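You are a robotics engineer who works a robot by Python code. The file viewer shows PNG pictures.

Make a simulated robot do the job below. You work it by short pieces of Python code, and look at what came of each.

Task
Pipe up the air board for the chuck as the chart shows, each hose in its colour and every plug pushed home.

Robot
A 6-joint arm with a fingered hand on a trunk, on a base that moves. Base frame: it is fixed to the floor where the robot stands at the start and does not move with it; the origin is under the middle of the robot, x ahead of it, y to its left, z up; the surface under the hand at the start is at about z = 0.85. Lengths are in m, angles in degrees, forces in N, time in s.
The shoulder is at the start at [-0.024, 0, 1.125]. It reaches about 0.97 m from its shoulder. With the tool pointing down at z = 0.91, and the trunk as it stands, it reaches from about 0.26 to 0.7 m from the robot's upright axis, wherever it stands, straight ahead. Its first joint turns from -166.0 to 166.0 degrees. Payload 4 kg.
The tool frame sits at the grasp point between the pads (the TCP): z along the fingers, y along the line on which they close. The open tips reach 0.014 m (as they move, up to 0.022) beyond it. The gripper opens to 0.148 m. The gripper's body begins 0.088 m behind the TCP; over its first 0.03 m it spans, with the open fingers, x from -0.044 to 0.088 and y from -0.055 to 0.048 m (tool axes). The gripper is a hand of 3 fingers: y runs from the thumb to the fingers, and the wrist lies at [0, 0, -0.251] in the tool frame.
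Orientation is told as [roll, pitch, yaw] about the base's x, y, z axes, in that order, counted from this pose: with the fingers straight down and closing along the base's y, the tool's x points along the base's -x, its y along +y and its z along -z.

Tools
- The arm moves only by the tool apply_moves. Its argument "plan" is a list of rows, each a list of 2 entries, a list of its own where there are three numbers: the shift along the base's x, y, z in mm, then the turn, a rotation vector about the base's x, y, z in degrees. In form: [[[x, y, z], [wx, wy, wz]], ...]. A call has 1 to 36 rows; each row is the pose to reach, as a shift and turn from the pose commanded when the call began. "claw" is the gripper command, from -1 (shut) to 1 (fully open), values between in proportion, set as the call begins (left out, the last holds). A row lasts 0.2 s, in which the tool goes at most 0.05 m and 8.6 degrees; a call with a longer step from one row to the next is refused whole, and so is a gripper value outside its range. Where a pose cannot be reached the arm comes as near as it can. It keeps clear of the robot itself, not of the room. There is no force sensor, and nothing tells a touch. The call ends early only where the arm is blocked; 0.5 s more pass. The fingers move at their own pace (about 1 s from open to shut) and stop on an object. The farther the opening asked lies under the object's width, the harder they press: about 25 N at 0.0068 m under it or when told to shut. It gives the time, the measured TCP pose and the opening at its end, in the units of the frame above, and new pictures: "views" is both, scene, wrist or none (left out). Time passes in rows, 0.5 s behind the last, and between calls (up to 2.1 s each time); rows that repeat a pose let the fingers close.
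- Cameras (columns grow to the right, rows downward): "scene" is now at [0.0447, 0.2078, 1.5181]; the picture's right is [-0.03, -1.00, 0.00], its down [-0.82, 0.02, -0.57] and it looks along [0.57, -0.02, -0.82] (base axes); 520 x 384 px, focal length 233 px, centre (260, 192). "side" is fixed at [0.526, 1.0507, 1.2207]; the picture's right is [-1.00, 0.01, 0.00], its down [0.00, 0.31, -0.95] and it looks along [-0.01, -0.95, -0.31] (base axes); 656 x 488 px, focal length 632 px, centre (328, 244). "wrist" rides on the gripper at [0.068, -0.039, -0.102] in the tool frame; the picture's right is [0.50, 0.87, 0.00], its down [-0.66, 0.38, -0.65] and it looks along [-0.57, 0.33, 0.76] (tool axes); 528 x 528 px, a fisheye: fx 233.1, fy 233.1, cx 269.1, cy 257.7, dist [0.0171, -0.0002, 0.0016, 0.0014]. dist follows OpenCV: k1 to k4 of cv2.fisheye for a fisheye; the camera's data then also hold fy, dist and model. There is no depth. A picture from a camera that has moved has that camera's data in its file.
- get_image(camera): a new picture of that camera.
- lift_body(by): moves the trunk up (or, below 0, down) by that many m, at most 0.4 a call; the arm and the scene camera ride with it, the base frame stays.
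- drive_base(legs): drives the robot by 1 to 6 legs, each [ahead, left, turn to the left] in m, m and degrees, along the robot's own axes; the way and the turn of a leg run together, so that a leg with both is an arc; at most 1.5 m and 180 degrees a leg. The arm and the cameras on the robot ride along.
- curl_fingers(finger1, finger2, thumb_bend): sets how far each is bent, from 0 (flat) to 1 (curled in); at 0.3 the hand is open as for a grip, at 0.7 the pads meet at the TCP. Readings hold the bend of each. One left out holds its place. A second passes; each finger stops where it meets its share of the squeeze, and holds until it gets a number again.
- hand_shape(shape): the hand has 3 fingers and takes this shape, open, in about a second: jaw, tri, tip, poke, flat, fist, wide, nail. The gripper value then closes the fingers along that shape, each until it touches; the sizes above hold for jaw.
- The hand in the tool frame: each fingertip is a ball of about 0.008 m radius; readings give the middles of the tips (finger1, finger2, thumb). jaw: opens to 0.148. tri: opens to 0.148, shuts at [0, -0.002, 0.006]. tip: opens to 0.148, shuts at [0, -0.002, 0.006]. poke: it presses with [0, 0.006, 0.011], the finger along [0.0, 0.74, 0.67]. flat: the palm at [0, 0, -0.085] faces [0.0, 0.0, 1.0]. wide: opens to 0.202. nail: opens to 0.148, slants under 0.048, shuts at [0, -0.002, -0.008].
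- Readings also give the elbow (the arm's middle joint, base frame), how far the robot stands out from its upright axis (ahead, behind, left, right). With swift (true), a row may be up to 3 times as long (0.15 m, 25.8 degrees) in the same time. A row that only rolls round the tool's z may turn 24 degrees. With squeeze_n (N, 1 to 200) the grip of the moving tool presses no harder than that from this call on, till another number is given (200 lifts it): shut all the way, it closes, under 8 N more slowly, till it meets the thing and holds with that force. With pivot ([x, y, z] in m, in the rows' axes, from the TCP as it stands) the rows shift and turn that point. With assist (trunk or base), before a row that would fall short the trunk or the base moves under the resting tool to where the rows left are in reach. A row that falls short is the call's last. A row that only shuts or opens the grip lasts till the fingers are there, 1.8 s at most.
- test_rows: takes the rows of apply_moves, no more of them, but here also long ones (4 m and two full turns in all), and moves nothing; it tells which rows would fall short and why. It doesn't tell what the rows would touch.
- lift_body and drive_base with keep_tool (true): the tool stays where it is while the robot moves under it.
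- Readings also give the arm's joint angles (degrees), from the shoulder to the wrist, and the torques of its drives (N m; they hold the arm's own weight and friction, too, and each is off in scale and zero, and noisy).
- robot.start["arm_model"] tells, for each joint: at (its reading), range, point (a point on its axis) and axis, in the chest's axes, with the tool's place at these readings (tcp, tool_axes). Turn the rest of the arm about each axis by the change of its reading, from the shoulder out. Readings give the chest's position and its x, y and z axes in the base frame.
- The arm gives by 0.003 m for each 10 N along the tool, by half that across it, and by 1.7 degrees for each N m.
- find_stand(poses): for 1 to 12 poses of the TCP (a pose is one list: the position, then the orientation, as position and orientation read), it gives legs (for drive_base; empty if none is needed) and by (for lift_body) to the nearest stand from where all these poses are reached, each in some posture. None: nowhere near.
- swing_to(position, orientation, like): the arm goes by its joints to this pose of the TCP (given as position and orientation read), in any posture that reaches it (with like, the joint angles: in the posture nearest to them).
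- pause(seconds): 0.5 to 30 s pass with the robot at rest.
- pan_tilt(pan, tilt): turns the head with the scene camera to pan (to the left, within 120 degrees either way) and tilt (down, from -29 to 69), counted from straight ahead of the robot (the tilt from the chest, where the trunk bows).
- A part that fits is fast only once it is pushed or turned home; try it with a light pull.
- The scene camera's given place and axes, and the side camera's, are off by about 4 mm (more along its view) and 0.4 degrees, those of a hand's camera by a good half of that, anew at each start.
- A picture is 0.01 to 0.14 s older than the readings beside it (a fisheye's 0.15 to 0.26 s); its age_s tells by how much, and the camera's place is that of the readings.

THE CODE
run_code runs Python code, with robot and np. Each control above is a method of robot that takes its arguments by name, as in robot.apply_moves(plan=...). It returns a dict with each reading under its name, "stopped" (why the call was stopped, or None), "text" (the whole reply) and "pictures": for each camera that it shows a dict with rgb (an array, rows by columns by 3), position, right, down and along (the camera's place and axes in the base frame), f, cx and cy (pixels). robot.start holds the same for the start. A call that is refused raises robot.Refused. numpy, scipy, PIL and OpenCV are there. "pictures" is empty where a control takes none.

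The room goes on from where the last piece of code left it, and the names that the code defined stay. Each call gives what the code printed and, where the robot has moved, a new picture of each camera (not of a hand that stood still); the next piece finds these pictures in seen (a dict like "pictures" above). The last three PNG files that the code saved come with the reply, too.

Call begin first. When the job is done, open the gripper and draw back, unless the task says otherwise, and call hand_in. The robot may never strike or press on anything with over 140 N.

Request:
begin()

```text
The code runs in /workdir/runs/start0.
clock: 0.0
position: [0.295, 0.1806, 1.0962]
orientation: [0.1, 0.0, 0.0]
opening: 0.1475
shape: jaw
bend: [0.3, 0.3, 0.3]
fingertips: [[0.0707, 0.0414, 0.0061], [-0.0709, 0.041, 0.0058], [-0.0003, -0.0824, 0.0061]]
joint angles: [-32.1, -4.2, 0.0, 119.6, -4.7, 58.2, -55.6]
joint torques: [-0.31, -9.65, 0.24, -6.29, 0.1, 0.08, 0.0]
elbow: [0.0375, 0.0062, 1.4952]
trunk travel left (down, up): [-0.275, 0.042]
robot x, y, heading: [-0.0015, -0.0013, 0.2]
stands out: [0.378, 0.278, 0.337, 0.26]
chest position: [-0.054, 0.0004, 1.1294]
chest axes: [[0.9912, 0.0, -0.1322], [0.0, 1.0, 0.0], [0.1322, 0.0, 0.9912]]
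head pan, tilt: [-1.7, 55.3]
at 0 s; pictures: scene, wrist, side
```

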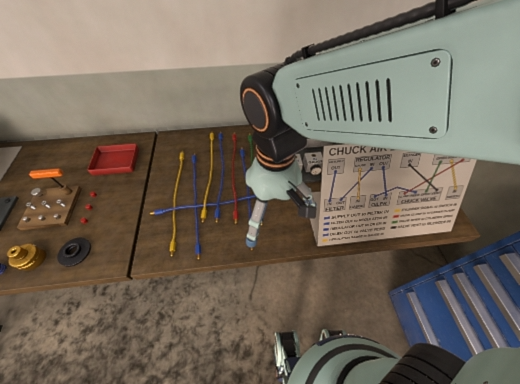

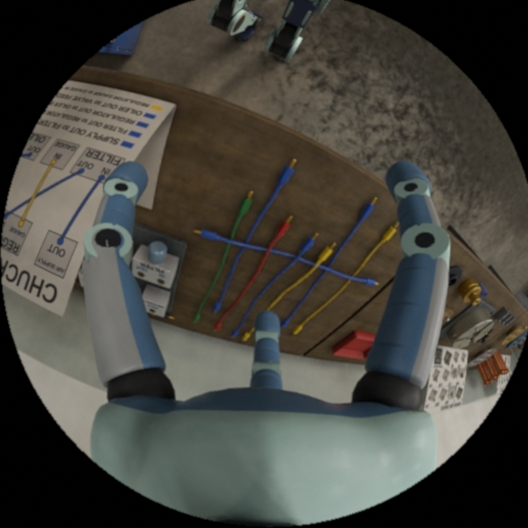

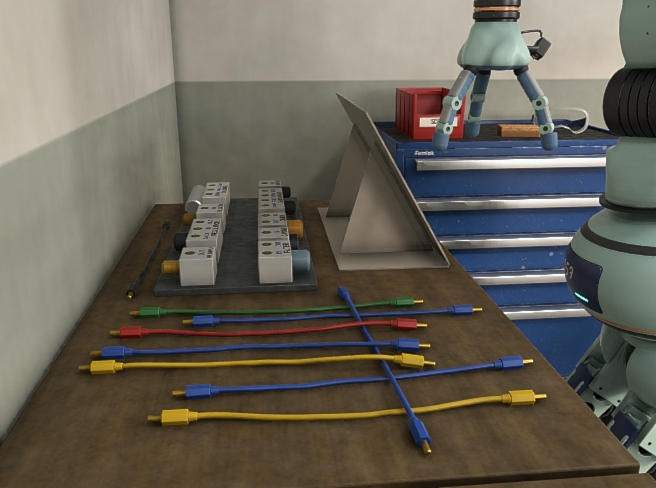

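```python
from PIL import Image
import cv2, json
def save(p,name,scale=2,crop=None):
    im=Image.fromarray(p['rgb'] if isinstance(p,dict) else p)
    if crop: im=im.crop(crop)
    im=im.resize((int(im.width*scale),int(im.height*scale)),Image.LANCZOS)
    im.save(name)
S=robot.start
print(S.keys())
print(S['arm_model'])
for k,p in S['pictures'].items():
    print(k,{a:b for a,b in p.items() if a!='rgb'})
save(S['pictures']['scene'],'a.png',5,(300,130,490,260))
save(S['pictures']['side'],'b.png',3,(60,150,400,330))
```

```text
dict_keys(['stopped', 'text', 'clock', 'position', 'orientation', 'opening', 'shape', 'bend', 'fingertips', 'joint angles', 'joint torques', 'elbow', 'trunk travel left (down, up)', 'robot x, y, heading', 'stands out', 'chest position', 'chest axes', 'head pan, tilt', 'pictures', 'arm_model'])
{'at': [-32.11, -4.19, 0.0, 119.62, -4.75, 58.21, -55.6], 'range': [[-164.0, 164.0], [-84.0, 118.0], [0.0, 0.0], [2.0, 147.0], [-164.0, 164.0], [-115.0, 115.0], [-172.0, 172.0]], 'point': [[0.03, 0.0, -0.1675], [0.03, 0.0, 0.0], [0.0231, -0.0044, 0.112], [0.039, 0.0056, 0.3762], [0.1374, 0.0674, 0.363], [0.3172, 0.1802, 0.2621], [0.3264, 0.1802, 0.1927]], 'axis': [[0.0, 0.0, -1.0], [-0.5315, 0.847, 0.0], [0.0, 0.0, 0.0], [-0.5315, 0.847, 0.0], [0.7649, 0.48, -0.4295], [-0.5598, 0.8252, -0.0748], [0.1323, -0.0001, -0.9912]], 'slides': [False, False, False, False, False, False, False], 'tcp': [0.3503, 0.1802, 0.0136], 'tool_axes': [[-0.9912, 0.0001, -0.1323], [0.0002, 1.0, -0.0001], [0.1323, -0.0001, -0.9912]]}
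scene {'position': array([0.0447, 0.2078, 1.5181]), 'right': array([-0.0302, -0.9995,  0.    ]), 'down': array([-0.8219,  0.0249, -0.5691]), 'along': array([ 0.5689, -0.0172, -0.8223]), 'f': 232.7, 'cx': 260.0, 'cy': 192.0, 'age_s': 0.047}
wrist {'position': array([0.227 , 0.1401, 1.199 ]), 'right': array([-4.995e-01,  8.663e-01, -2.000e-04]), 'down': array([0.656 , 0.3784, 0.653 ]), 'along': array([ 0.5658,  0.3261, -0.7573]), 'f': 233.1, 'cx': 269.1, 'cy': 257.7, 'fy': 233.1, 'dist': array([ 0.0171, -0.0002,  0.0016,  0.0014]), 'model': 'fisheye', 'age_s': 0.185}
side {'position': array([0.526 , 1.0507, 1.2207]), 'right': array([-0.9999,  0.0128,  0.    ]), 'down': array([ 0.0039,  0.3073, -0.9516]), 'along': array([-0.0122, -0.9515, -0.3073]), 'f': 631.7, 'cx': 328.0, 'cy': 244.0, 'age_s': 0.084}
at 0 s; pictures: a.png, b.png
```

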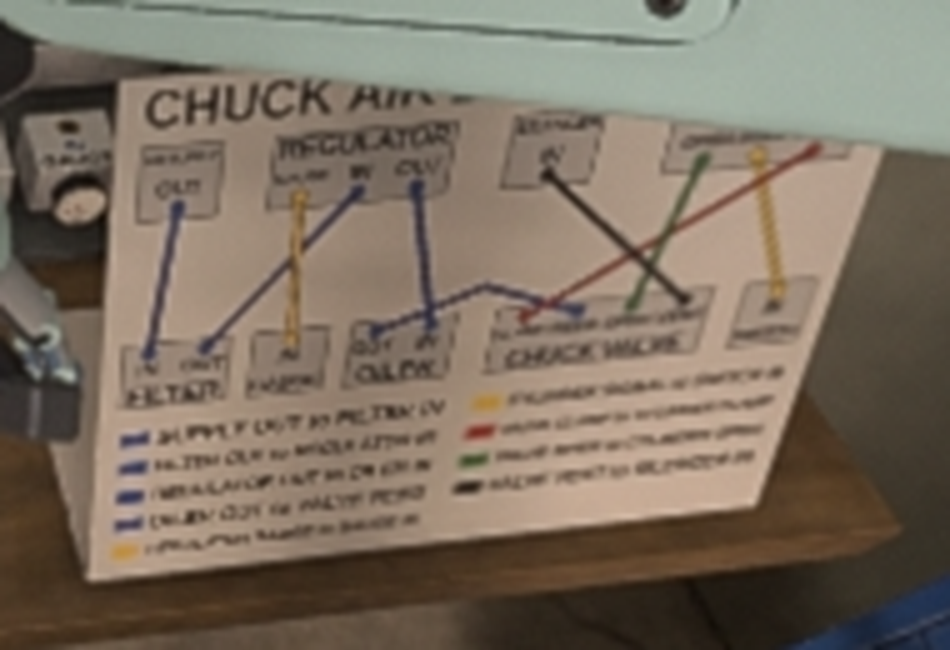

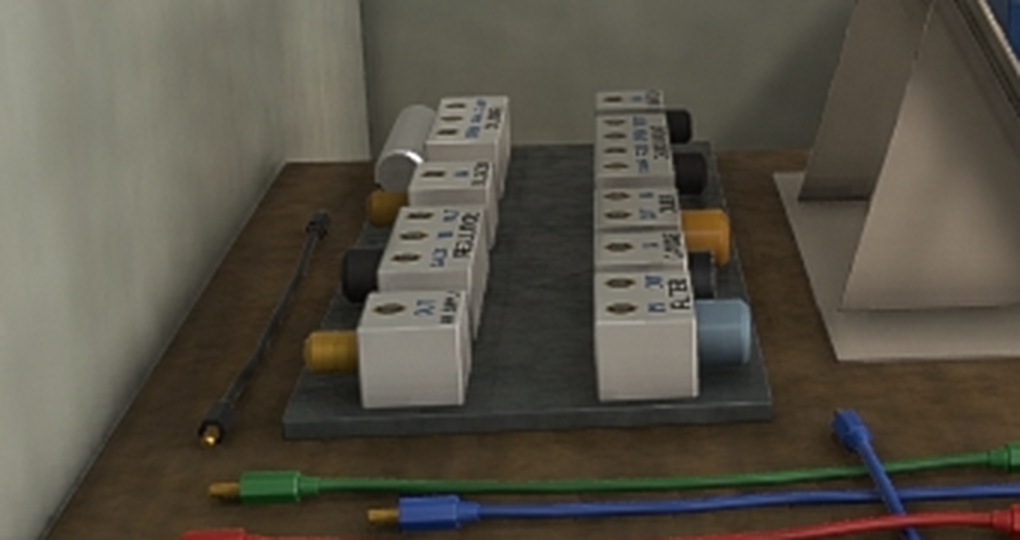

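```python
from scipy.spatial.transform import Rotation as Rot, Slerp
np.set_printoptions(precision=4,suppress=True,linewidth=150)
R0=np.diag([-1.,1,-1])
def o2R(o): return Rot.from_euler('xyz',o,degrees=True).as_matrix()@R0
def R2o(R): return Rot.from_matrix(R@R0.T).as_euler('xyz',degrees=True)
def camR(p): 
    M=np.array([p['right'],p['down'],p['along']]).T
    u,s,vt=np.linalg.svd(M); return u@vt
def ray(p,u,v):
    if p.get('model')=='fisheye':
        x=(u-p['cx'])/p['f']; y=(v-p['cy'])/p['fy']; td=np.hypot(x,y); k=p['dist']; t=td
        for i in range(20):
            t=t-(t*(1+k[0]*t**2+k[1]*t**4+k[2]*t**6+k[3]*t**8)-td)/(1+3*k[0]*t**2+5*k[1]*t**4+7*k[2]*t**6+9*k[3]*t**8)
        s=np.sin(t)/max(td,1e-9); d=np.array([x*s,y*s,np.cos(t)])
    else:
        d=np.array([(u-p['cx'])/p['f'],(v-p['cy'])/p['f'],1.]); d/=np.linalg.norm(d)
    return camR(p)@d
def hit(p,u,v,z):
    d=ray(p,u,v); o=np.array(p['position']); return o+d*(z-o[2])/d[2]
def proj(p,X):
    X=np.asarray(X,float); c=(X-p['position'])@camR(p)
    if p.get('model')=='fisheye':
        r=np.hypot(c[...,0],c[...,1]); t=np.arctan2(r,c[...,2]); k=p['dist']
        td=t*(1+k[0]*t**2+k[1]*t**4+k[2]*t**6+k[3]*t**8); s=td/np.maximum(r,1e-12)
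        return np.stack([p['cx']+p['f']*c[...,0]*s,p['cy']+p['fy']*c[...,1]*s],-1)
    return np.stack([p['cx']+p['f']*c[...,0]/c[...,2],p['cy']+p['f']*c[...,1]/c[...,2]],-1)
def tri(obs):
    A=np.zeros((3,3)); b=np.zeros(3)
    for p,u,v in obs:
        d=ray(p,u,v); M=np.eye(3)-np.outer(d,d); A+=M; b+=M@p['position']
    X=np.linalg.solve(A,b); return X,[proj(p,X)-[u,v] for p,u,v in obs]
P=S['pictures']
for n,uv in dict(boardNL=(155,295),boardNR=(317,289),boardFR=(297,198),chartbaseL=(340,269),chartbaseR=(449,267),yel1=(175,417),yel2=(522,397),bluecross1=(344,295),bluecross2=(420,433),black1=(131,292),black2=(166,226),edge=(640,472),farcorner=(156,204)).items():
    print(n,hit(P['side'],*uv,0.85))
for n,uv in dict(chartBL=(318,246),chartBR=(452,231),yel1=(181,157),yel2=(172,247),bl=(159,212)).items():
    print(n,hit(P['scene'],*uv,0.85))
print(tri([(P['side'],175,417),(P['scene'],181,157)]))
print(tri([(P['side'],522,397),(P['scene'],172,247)]))
print(tri([(P['side'],336,93),(P['scene'],324,146)]))
```

```text
boardNL [0.7788 0.153  0.85  ]
boardNR [0.5314 0.1318 0.85  ]
boardFR [ 0.583 -0.467  0.85 ]
chartbaseL [0.4927 0.0416 0.85  ]
chartbaseR [0.3053 0.034  0.85  ]
yel1 [0.6768 0.4825 0.85  ]
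yel2 [0.3066 0.4488 0.85  ]
bluecross1 [0.4901 0.1567 0.85  ]
bluecross2 [0.4279 0.5136 0.85  ]
black1 [0.8189 0.1405 0.85  ]
black2 [ 0.849  -0.2241  0.85  ]
edge [0.2385 0.5755 0.85  ]
farcorner [ 0.9158 -0.4114  0.85  ]
chartBL [0.3041 0.0254 0.85  ]
chartBR [ 0.3404 -0.4021  0.85  ]
yel1 [0.682  0.4966 0.85  ]
yel2 [0.3143 0.4638 0.85  ]
bl [0.4368 0.529  0.85  ]
(array([0.6743, 0.4933, 0.8574]), [array([-0.3639, -0.3167]), array([-0.02  ,  0.1258])])
(array([0.3111, 0.461 , 0.8575]), [array([-0.0929, -0.0368]), array([-0.0183,  0.0312])])
(array([0.4831, 0.0329, 1.1229]), [array([10.8698, 11.9574]), array([  1.1202, -10.3426])])
at 0 s; pictures: none, as the robot has not moved
```

```python
import time
class G: pass
g=G(); g.p=np.array(S['position']); g.R=o2R([0,0,0]); g.last=S
def rows_to(wps,step=0.04,astep=7.0,p0=None,Rs=None):
    p=(g.p if p0 is None else p0).copy(); R=(g.R if Rs is None else Rs).copy(); out=[]
    for (p1,R1) in wps:
        p1=np.array(p if p1 is None else p1,float); R1=R if R1 is None else R1
        rv=Rot.from_matrix(R1@R.T).as_rotvec()
        n=max(1,int(np.ceil(max(np.linalg.norm(p1-p)/step,np.degrees(np.linalg.norm(rv))/astep)-1e-9)))
        for i in range(1,n+1):
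            out.append((p+(p1-p)*i/n,Rot.from_rotvec(rv*i/n).as_matrix()@R))
        p,R=p1,R1
    return out
def plan_of(poses):
    return [[[float(x) for x in (p-g.p)*1000],[float(x) for x in Rot.from_matrix(R@g.R.T).as_rotvec(degrees=True)]] for p,R in poses]
def err(r):
    return (np.array(r['position'])-g.p)*1000, Rot.from_matrix(o2R(r['orientation'])@g.R.T).as_rotvec(degrees=True)
def sync(r=None):
    r=r or g.last; g.p=np.array(r['position']); g.R=o2R(r['orientation'])
def run_poses(poses,quiet=False,**kw):
    while poses:
        ch,poses=poses[:36],poses[36:]
        r=robot.apply_moves(plan=plan_of(ch),**kw); g.last=r
        g.p,g.R=ch[-1][0].copy(),ch[-1][1].copy()
        if r['stopped']:
            print('STOPPED',r['stopped']); print(r['text']); sync(r); raise RuntimeError('stopped')
    if not quiet:
        e,a=err(r); print('at',np.array(r['position']),np.array(r['orientation']),'err',e.round(1),a.round(1),'open',r['opening'],'q',r['joint angles'])
    return r
def go(p=None,R=None,step=0.04,astep=7.0,hold=0,**kw):
    ps=rows_to([(p,R)],step,astep); return run_poses(ps+[ps[-1]]*hold,**kw)
def path(wps,step=0.04,astep=7.0,hold=0,**kw):
    ps=rows_to(wps,step,astep); return run_poses(ps+[ps[-1]]*hold,**kw)
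def test(wps):
    r=robot.test_rows(plan=plan_of([(np.array(p,float),R) for p,R in wps])); return r['text']
def img(c):
    r=robot.get_image(camera=c); return r['pictures'][c]
def Rz(a): return Rot.from_euler('z',a,degrees=True).as_matrix()
def Ry(a): return Rot.from_euler('y',a,degrees=True).as_matrix()
def Rx(a): return Rot.from_euler('x',a,degrees=True).as_matrix()
Rv=Ry(-12)@Rz(-30)@R0
print(test([([0.30,-0.17,1.14],Rv)]))
r=path([([0.295,0.18,1.14],None),([0.31,0.0,1.15],Ry(-6)@Rz(-15)@R0),([0.30,-0.17,1.14],Rv)])
print(r['text'])
w=img('wrist'); save(np.rot90(w['rgb'],2),'a.png',2.5)
```

```text
every row is in reach
fingertips at the last pose, as now bent (base frame): [[0.261, -0.099, 1.126], [0.381, -0.17, 1.152], [0.261, -0.241, 1.126]]
at [ 0.2997 -0.1686  1.1415] [  6.3 -10.3 -30.4] err [-0.3  1.4  1.5] [ 0.2 -0.1  0.2] open 0.1475 q [35.8, -13.2, 0.0, 122.5, 14.1, 55.6, -102.5]
clock: 2.9
position: [0.2997, -0.1686, 1.1415]
orientation: [6.3, -10.3, -30.4]
opening: 0.1475
shape: jaw
bend: [0.3, 0.3, 0.3]
fingertips: [[0.0707, 0.0414, 0.0061], [-0.0709, 0.041, 0.0058], [-0.0003, -0.0824, 0.0061]]
joint angles: [35.8, -13.2, 0.0, 122.5, 14.1, 55.6, -102.5]
joint torques: [0.15, -7.26, 0.43, -6.68, 0.13, -0.09, 0.03]
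elbow: [-0.0141, 0.0286, 1.5011]
joints allow a turn about the tool's z of: [270.0, -70.0]
trunk travel left (down, up): [-0.275, 0.042]
robot x, y, heading: [-0.0015, -0.0013, 0.2]
stands out: [0.392, 0.278, 0.337, 0.26]
chest position: [-0.0538, 0.0002, 1.1294]
chest axes: [[0.9912, 0.0, -0.1324], [0.0, 1.0, 0.0001], [0.1324, -0.0001, 0.9912]]
head pan, tilt: [-1.7, 55.3]
at 3 s; pictures: scene, wrist, side, a.png
```

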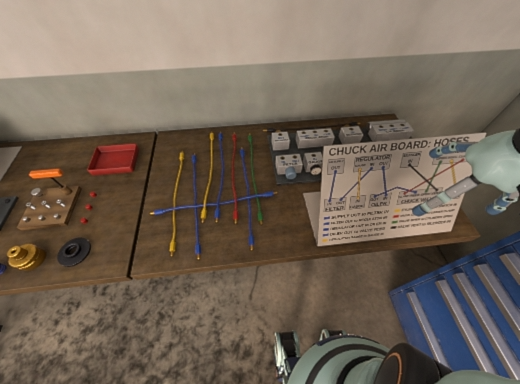

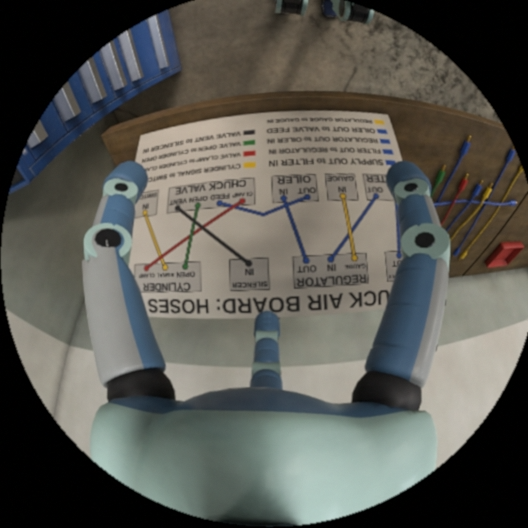

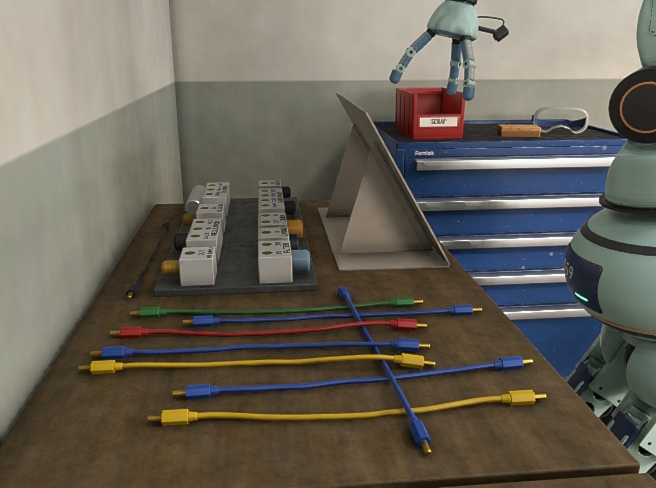

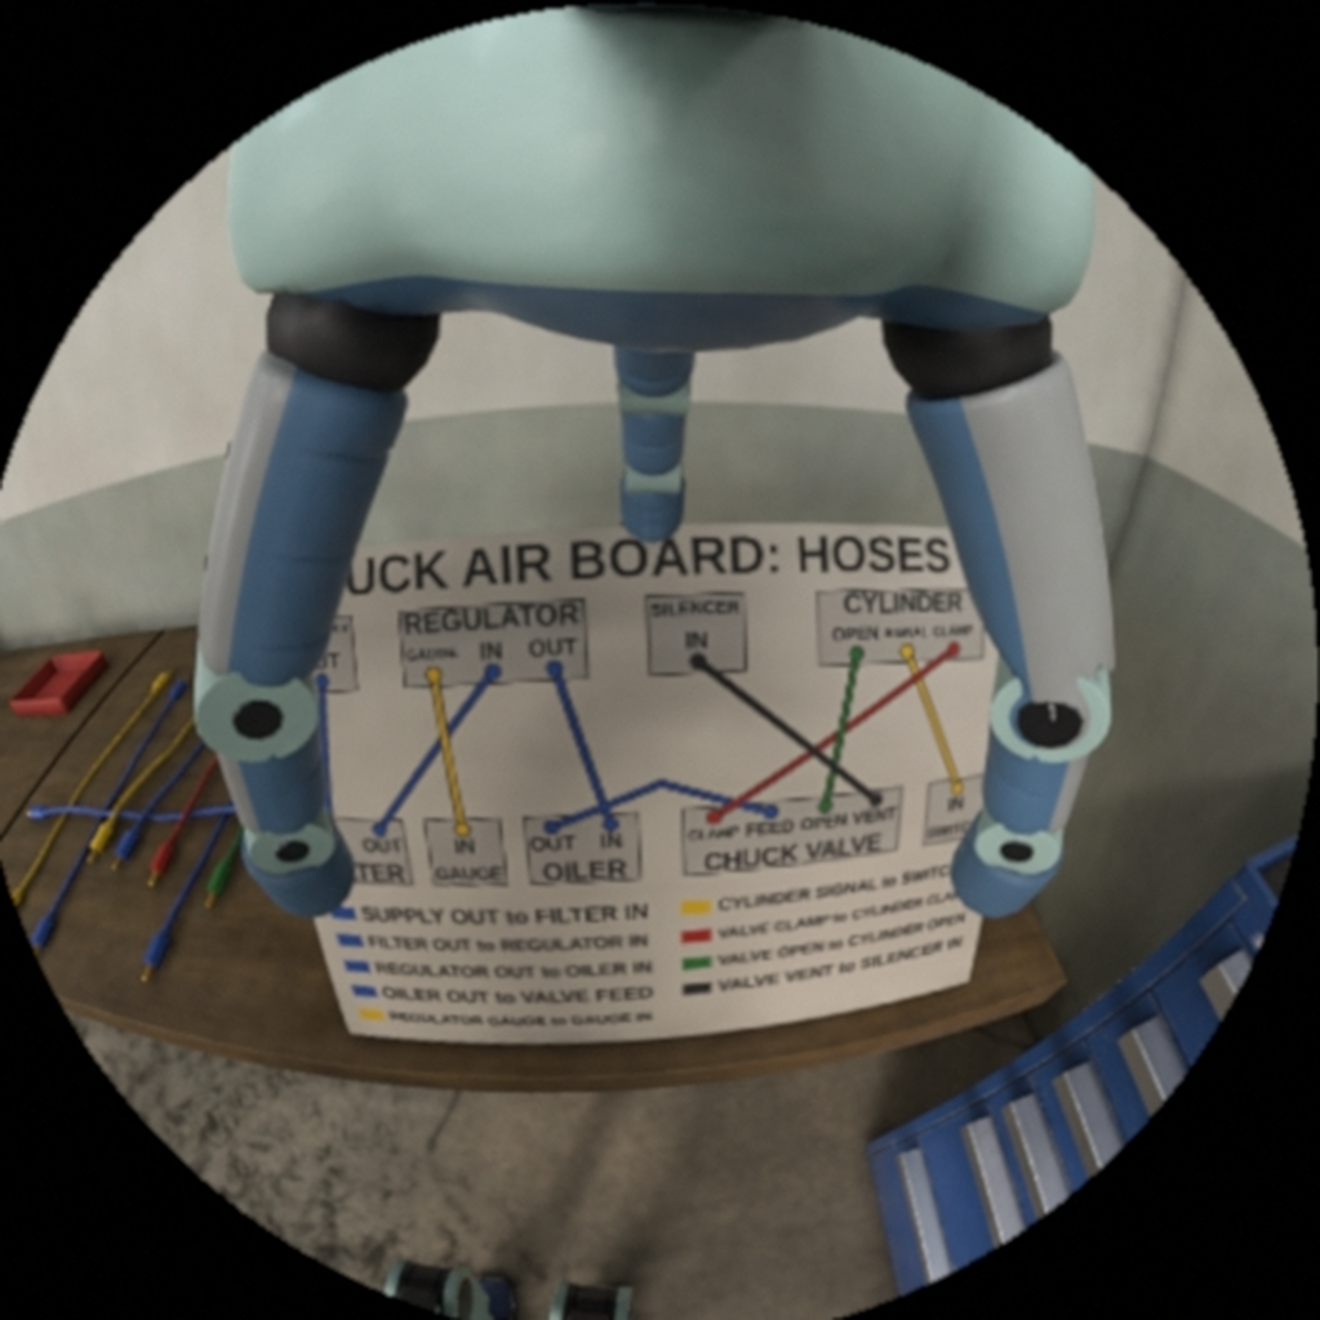

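```python
CH=[('blue','SUPPLY OUT','FILTER IN'),('blue','FILTER OUT','REG IN'),('blue','REG OUT','OILER IN'),('blue','OILER OUT','VALVE FEED'),('yellow','REG GAUGE','GAUGE IN'),('yellow','CYL SIGNAL','SWITCH IN'),('red','VALVE CLAMP','CYL CLAMP'),('green','VALVE OPEN','CYL OPEN'),('black','VALVE VENT','SILENCER IN')]
sc0=seen['scene']; sd0=seen['side']
save(sc0,'a.png',5,(140,110,420,270))
for uv in [(0,293),(130,279),(330,254),(480,237),(130,133),(330,119),(410,113)]: print(uv,hit(sc0,*uv,0.85))
r=path([([0.31,0.0,1.15],Ry(-6)@Rz(-15)@R0),([0.36,0.25,1.12],R0),([0.40,0.40,0.93],R0)])
w=img('wrist'); save(np.rot90(w['rgb'],2),'b.png',2.5)
save(sd0,'c.png',5,(380,280,580,470))
```

```text
(0, 293) [0.1985 0.9016 0.85  ]
(130, 279) [0.2246 0.5631 0.85  ]
(330, 254) [ 0.2786 -0.0059  0.85  ]
(480, 237) [ 0.3181 -0.4784  0.85  ]
(130, 133) [0.8274 0.7348 0.85  ]
(330, 119) [ 0.8933 -0.1303  0.85  ]
(410, 113) [ 0.9245 -0.5037  0.85  ]
at [0.3996 0.3997 0.9327] [ 0.  -0.2 -0.3] err [-0.4 -0.3  2.7] [-0.  -0.2 -0.3] open 0.1475 q [-44.3, 38.4, 0.0, 84.6, -7.0, 51.6, -41.4]
at 7 s; pictures: scene, wrist, side, a.png, b.png, c.png
```

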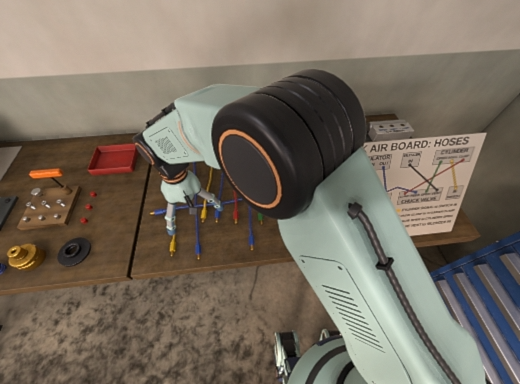

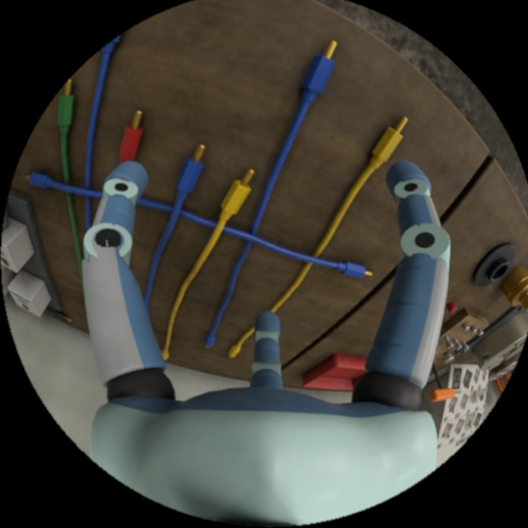

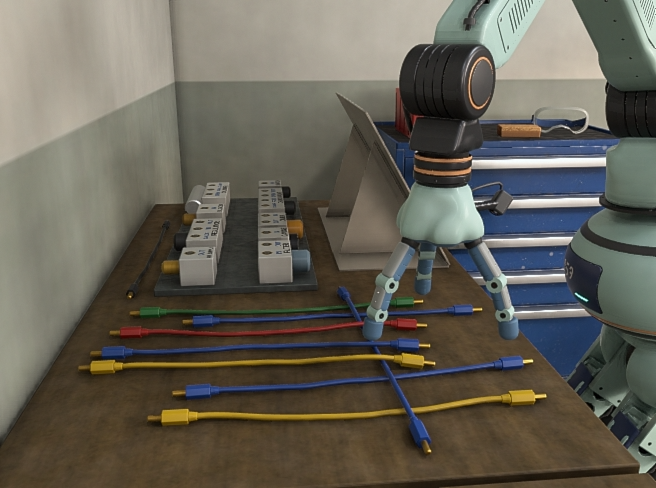

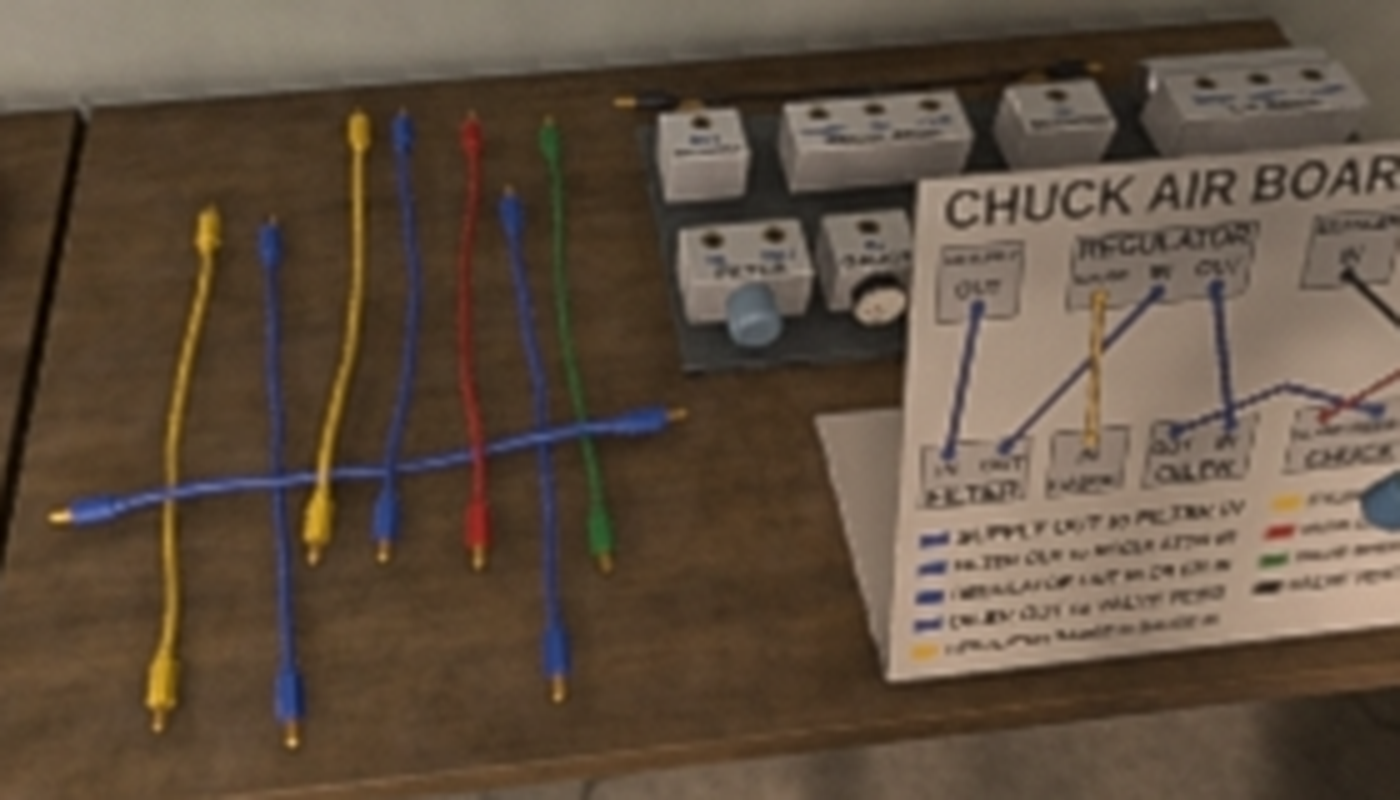

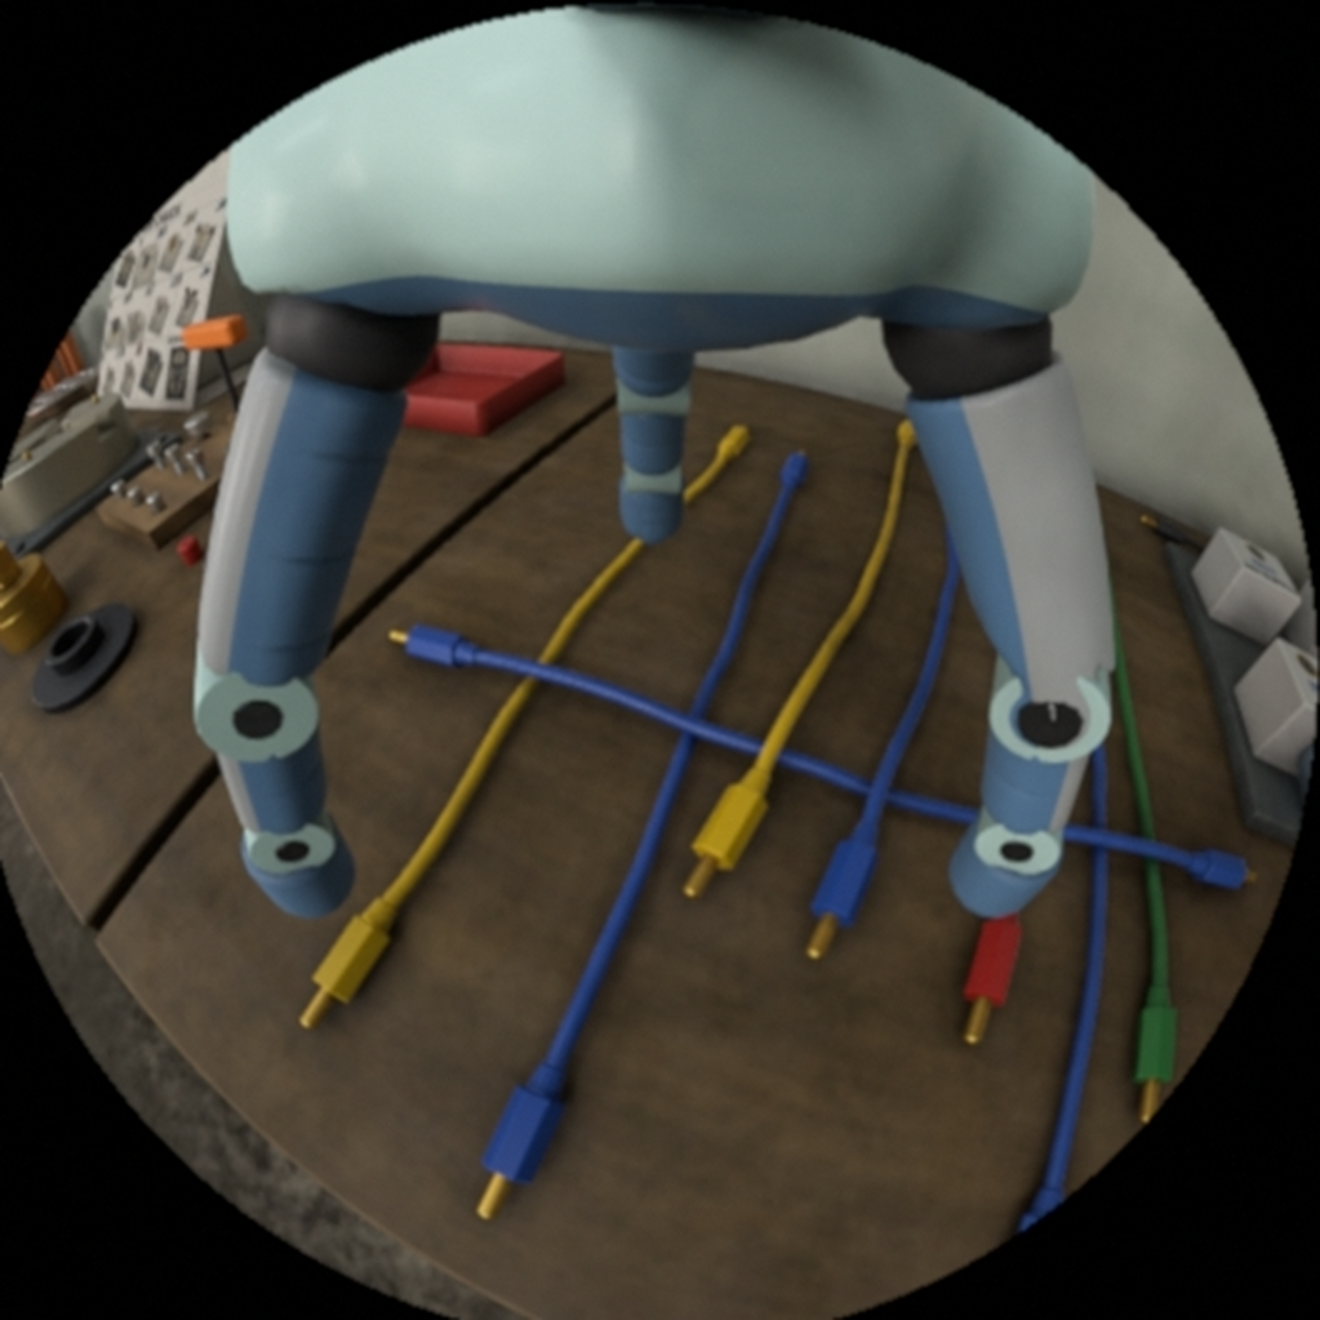

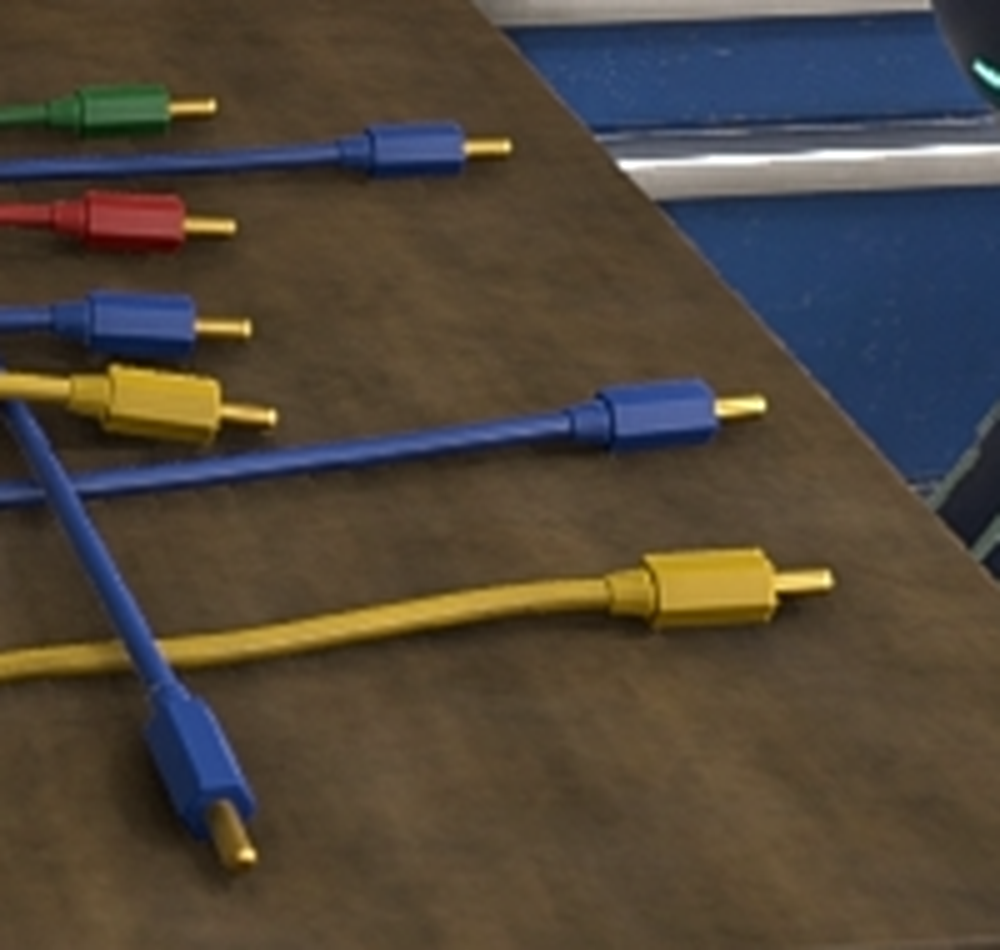

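```python
go([0.42,0.52,1.0],R0)
ims=[];ws=[]
def snap():
    s=img('side'); u,v=proj(s,g.p); u=int(u);v=int(v)
    ims.append(np.array(Image.fromarray(s['rgb']).crop((u-90,v-140,u+110,v+40)).resize((400,360),Image.LANCZOS)))
    ws.append(np.array(Image.fromarray(np.rot90(img('wrist')['rgb'],2)).resize((400,400),Image.LANCZOS)))
for sh in ['jaw','nail']:
    r=robot.hand_shape(shape=sh); print(sh,r['bend'],r['fingertips'],r['opening'])
    for c in [-0.5,-0.8,-1]:
        r=go(hold=3,claw=c,quiet=True); print(' ',c,r['bend'],r['fingertips'],r['opening']); snap()
Image.fromarray(np.vstack([np.hstack(ims[:3]),np.hstack(ims[3:])])).save('a.png')
Image.fromarray(np.vstack([np.hstack(ws[:3]),np.hstack(ws[3:])])).save('b.png')
for sh in ['tri','tip']:
    r=robot.hand_shape(shape=sh); print(sh,r['bend'],r['fingertips'],r['opening'])
    for c in [-0.8]:
        r=go(hold=3,claw=c,quiet=True); print(' ',c,r['bend'],r['fingertips'],r['opening'])
for b in [0.4,0.5,0.6,0.65,0.7,0.75,0.8]:
    r=robot.curl_fingers(finger1=0.4,finger2=0.4,thumb_bend=b); print(b,r['bend'],r['fingertips'])
```

```text
at [0.4208 0.5203 0.9986] [ 0.  -0.2 -0.3] err [ 0.8  0.3 -1.4] [-0.  -0.2 -0.3] open 0.1475 q [-50.8, 53.5, 0.0, 44.3, -6.2, 77.4, -37.8]
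jaw [0.3, 0.3, 0.3] [[0.0707, 0.0414, 0.0061], [-0.0709, 0.041, 0.0058], [-0.0003, -0.0824, 0.0061]] 0.1475
  -0.5 [0.6, 0.6, 0.6] [[0.0236, 0.0139, 0.0057], [-0.0229, 0.0127, 0.0065], [-0.0002, -0.027, 0.0063]] 0.037
  -0.8 [0.67, 0.67, 0.66] [[0.013, 0.007, 0.0045], [-0.0125, 0.0072, 0.0045], [-0.0008, -0.0151, 0.006]] 0.0158
  -1 [0.71, 0.71, 0.7] [[0.0049, 0.004, 0.0041], [-0.005, 0.0042, 0.0054], [-0.0008, -0.0052, 0.0059]] 0.0
nail [0.33, 0.33, 0.33] [[0.0664, 0.0384, 0.0074], [-0.0663, 0.0382, 0.0084], [0.0001, -0.0779, 0.0071]] 0.1378
  -0.5 [0.65, 0.65, 0.53] [[0.0213, 0.0127, -0.0073], [-0.0211, 0.0133, -0.0081], [0.0001, -0.0267, -0.0075]] 0.0376
  -0.8 [0.71, 0.71, 0.59] [[0.014, 0.0081, -0.0081], [-0.0133, 0.0084, -0.0082], [0.0008, -0.0165, -0.0079]] 0.014
  -1 [0.75, 0.75, 0.83] [[0.0051, 0.0043, -0.0078], [-0.0059, 0.0044, -0.0077], [-0.0004, -0.0052, -0.0096]] 0.0001
tri [0.34, 0.34, 0.32] [[0.0641, 0.0371, 0.0081], [-0.0642, 0.0371, 0.0081], [0.0007, -0.0747, 0.0083]] 0.1417
  -0.8 [0.66, 0.66, 0.65] [[0.0129, 0.0076, 0.0065], [-0.0136, 0.0081, 0.006], [0.0, -0.016, 0.0054]] 0.016
tip [0.31, 0.31, 0.33] [[0.0693, 0.0398, 0.005], [-0.0681, 0.0397, 0.0067], [-0.0003, -0.0816, 0.0059]] 0.1388
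  -0.8 [0.67, 0.67, 0.66] [[0.0117, 0.0069, 0.0054], [-0.0128, 0.0064, 0.0048], [-0.0002, -0.0157, 0.006]] 0.0142
0.4 [0.43, 0.43, 0.42] [[0.0497, 0.0293, 0.0082], [-0.0486, 0.0283, 0.0079], [0.0002, -0.0634, 0.0055]]
0.5 [0.4, 0.4, 0.49] [[0.0553, 0.032, 0.0063], [-0.0554, 0.0312, 0.0064], [0.0004, -0.0456, 0.0053]]
0.6 [0.4, 0.4, 0.6] [[0.0553, 0.032, 0.0063], [-0.0554, 0.0312, 0.0064], [-0.0011, -0.0274, 0.0057]]
0.65 [0.4, 0.4, 0.65] [[0.0553, 0.032, 0.0063], [-0.0554, 0.0312, 0.0064], [-0.0003, -0.0168, 0.0065]]
0.7 [0.4, 0.4, 0.7] [[0.0553, 0.032, 0.0063], [-0.0554, 0.0312, 0.0064], [-0.0004, -0.0081, 0.0062]]
0.75 [0.4, 0.4, 0.74] [[0.0553, 0.032, 0.0063], [-0.0554, 0.0312, 0.0064], [-0.0001, 0.0006, 0.0001]]
0.8 [0.4, 0.4, 0.81] [[0.0553, 0.032, 0.0063], [-0.0554, 0.0312, 0.0064], [-0.0005, 0.0089, -0.0062]]
at 39 s; pictures: scene, wrist, side, a.png, b.png
```

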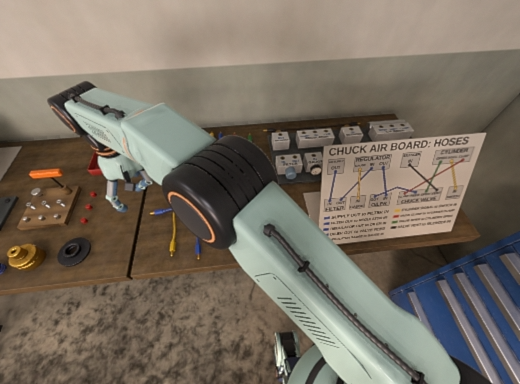

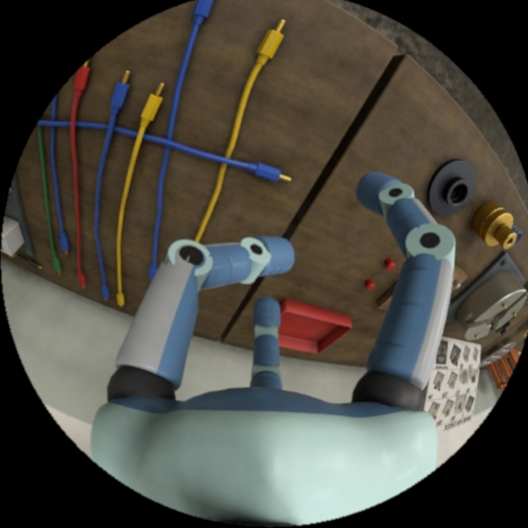

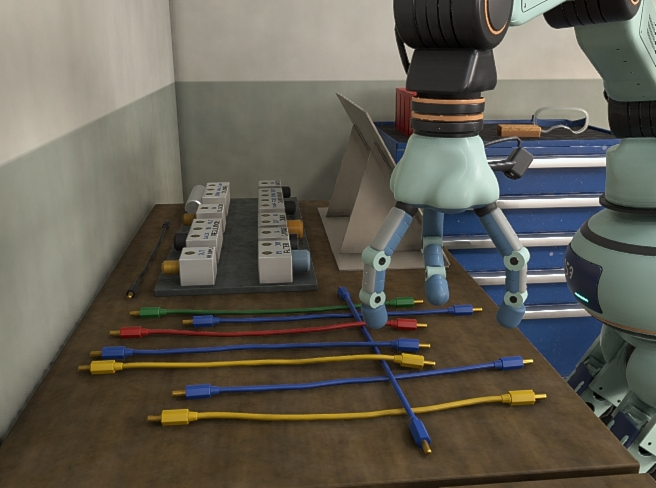

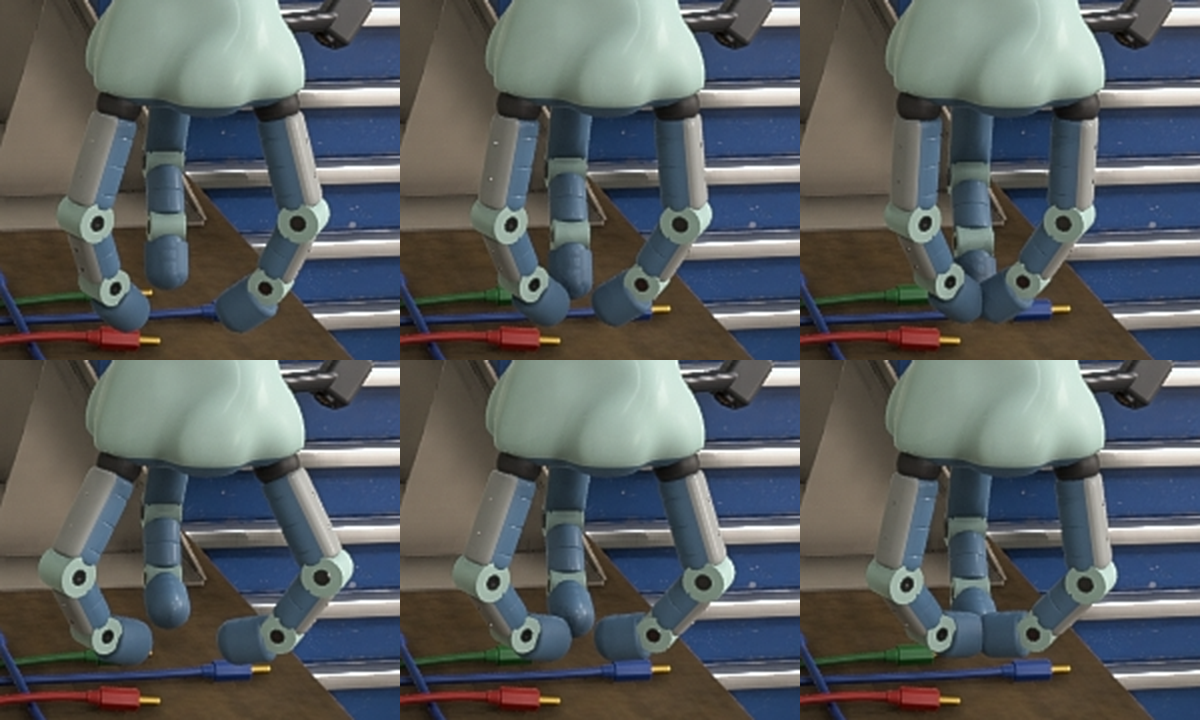

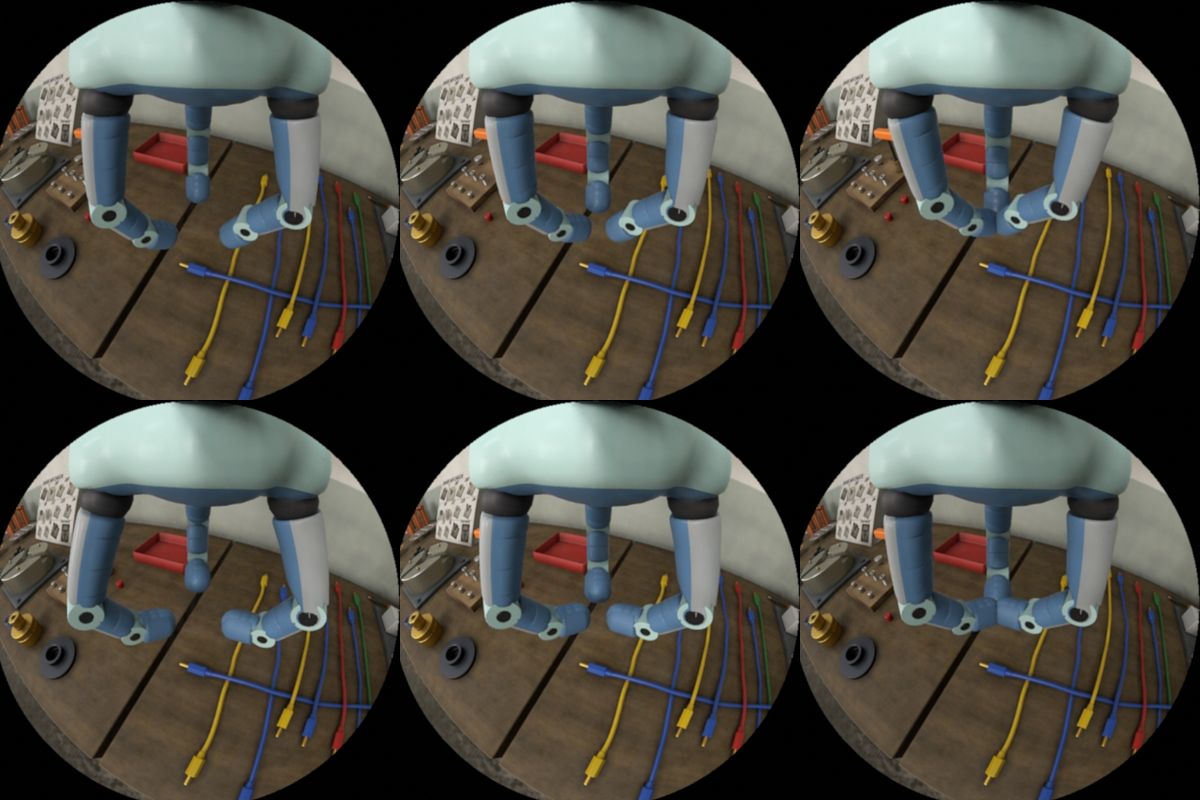

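```python
robot.hand_shape(shape='jaw')
go([0.22,0.52,1.0],R0)
print(test([([0.10,0.55,0.95],Rz(0)@R0)]))
r=robot.find_stand(poses=[[[0.76,-0.40,0.94],[0,0,0]],[[0.62,-0.44,0.94],[0,0,0]],[[0.74,-0.1,0.94],[0,0,0]]]); print(r['text'])
r=path([([0.10,0.52,1.0],Rz(-60)@R0),([0.08,0.52,0.88],Rz(-90)@R0)])
print(r['text'])
w=img('wrist'); save(np.rot90(w['rgb'],2),'a.png',2)
r=robot.pan_tilt(pan=-40,tilt=69); save(r['pictures']['scene'],'b.png',2)
```

```text
at [0.2184 0.5192 0.9987] [ 0.1 -0.5 -0.4] err [-1.6 -0.8 -1.3] [ 0.1 -0.5 -0.4] open 0.1464 q [-66.8, 34.4, 0.0, 84.2, -8.7, 58.4, -18.6]
every row is in reach
fingertips at the last pose, as now bent (base frame): [[0.029, 0.591, 0.944], [0.171, 0.591, 0.944], [0.1, 0.468, 0.944]]
Traceback (most recent call last):
  File "code6", line 5, in <module>
    r=robot.find_stand(poses=[[[0.76,-0.40,0.94],[0,0,0]],[[0.62,-0.44,0.94],[0,0,0]],[[0.74,-0.1,0.94],[0,0,0]]]); print(r['text'])
Refused: a pose must be a list of 6 entries
at 41 s; pictures: scene, wrist, side
```

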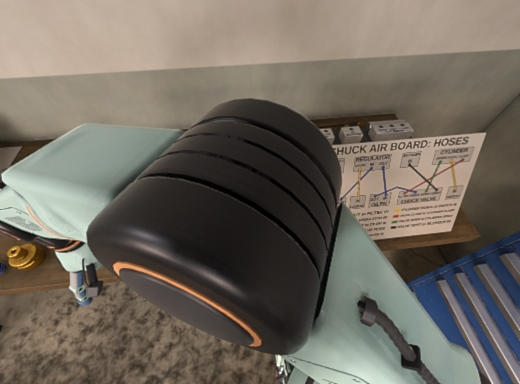

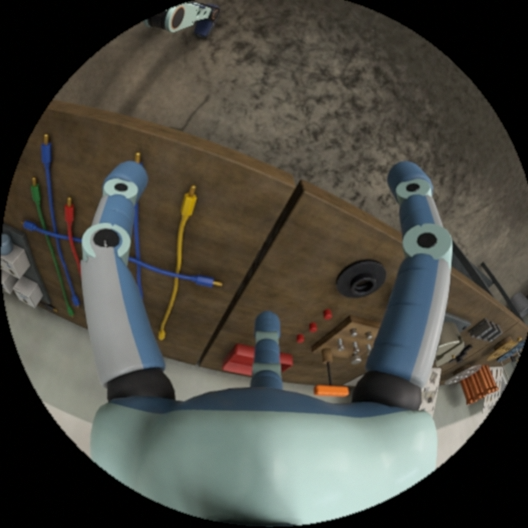

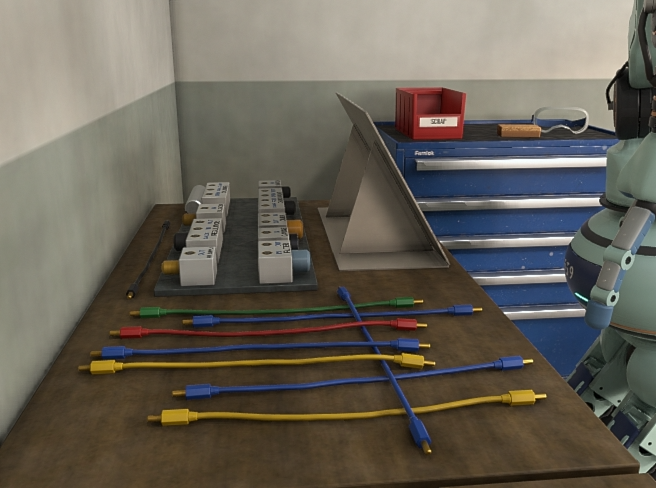

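```python
r=robot.find_stand(poses=[[0.76,-0.40,0.94,0,0,0],[0.62,-0.44,0.94,0,0,0],[0.74,-0.1,0.94,0,0,0]]); print(r['text'])
r=path([([0.08,0.52,1.0],Rz(-60)@R0),([0.06,0.52,0.80],Rz(-90)@R0)])
print(r['text'])
w=img('wrist'); save(np.rot90(w['rgb'],2),'a.png',2)
r=path([([0.08,0.52,1.0],Rz(-60)@R0)])
r=robot.pan_tilt(pan=-40,tilt=69); save(r['pictures']['scene'],'b.png',2)
```

```text
legs: [[0.3, -0.225, 0.0]]
by: -0.2
at [0.0616 0.5209 0.7988] [  0.1   0.1 -90.3] err [ 1.6  0.9 -1.2] [ 0.1 -0.1 -0.3] open 0.1464 q [-79.6, 50.7, 0.0, 97.3, -14.6, 31.5, 92.3]
clock: 44.7
position: [0.0616, 0.5209, 0.7988]
orientation: [0.1, 0.1, -90.3]
opening: 0.1464
shape: jaw
bend: [0.3, 0.3, 0.3]
fingertips: [[0.0709, 0.0414, 0.0061], [-0.0712, 0.0412, 0.0058], [-0.0003, -0.0822, 0.0062]]
joint angles: [-79.6, 50.7, 0.0, 97.3, -14.6, 31.5, 92.3]
joint torques: [-2.49, -22.4, 0.38, -4.3, 0.04, -0.06, 0.0]
elbow: [0.0606, 0.3064, 1.3269]
joints allow a turn about the tool's z of: [80.0, -260.0]
trunk travel left (down, up): [-0.275, 0.042]
robot x, y, heading: [-0.0015, -0.0013, 0.2]
stands out: [0.26, 0.278, 0.615, 0.26]
chest position: [-0.0539, 0.0002, 1.1294]
chest axes: [[0.9912, 0.0, -0.1322], [0.0, 1.0, 0.0002], [0.1322, -0.0002, 0.9912]]
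head pan, tilt: [-1.7, 55.3]
at [0.0823 0.5191 1.0029] [  0.1   0.1 -60.2] err [ 2.3 -0.9  2.9] [ 0.1 -0.  -0.2] open 0.1464 q [-80.4, 30.0, 0.0, 94.6, -9.4, 54.3, 55.9]
at 48 s; pictures: scene, wrist, side, a.png, b.png
```

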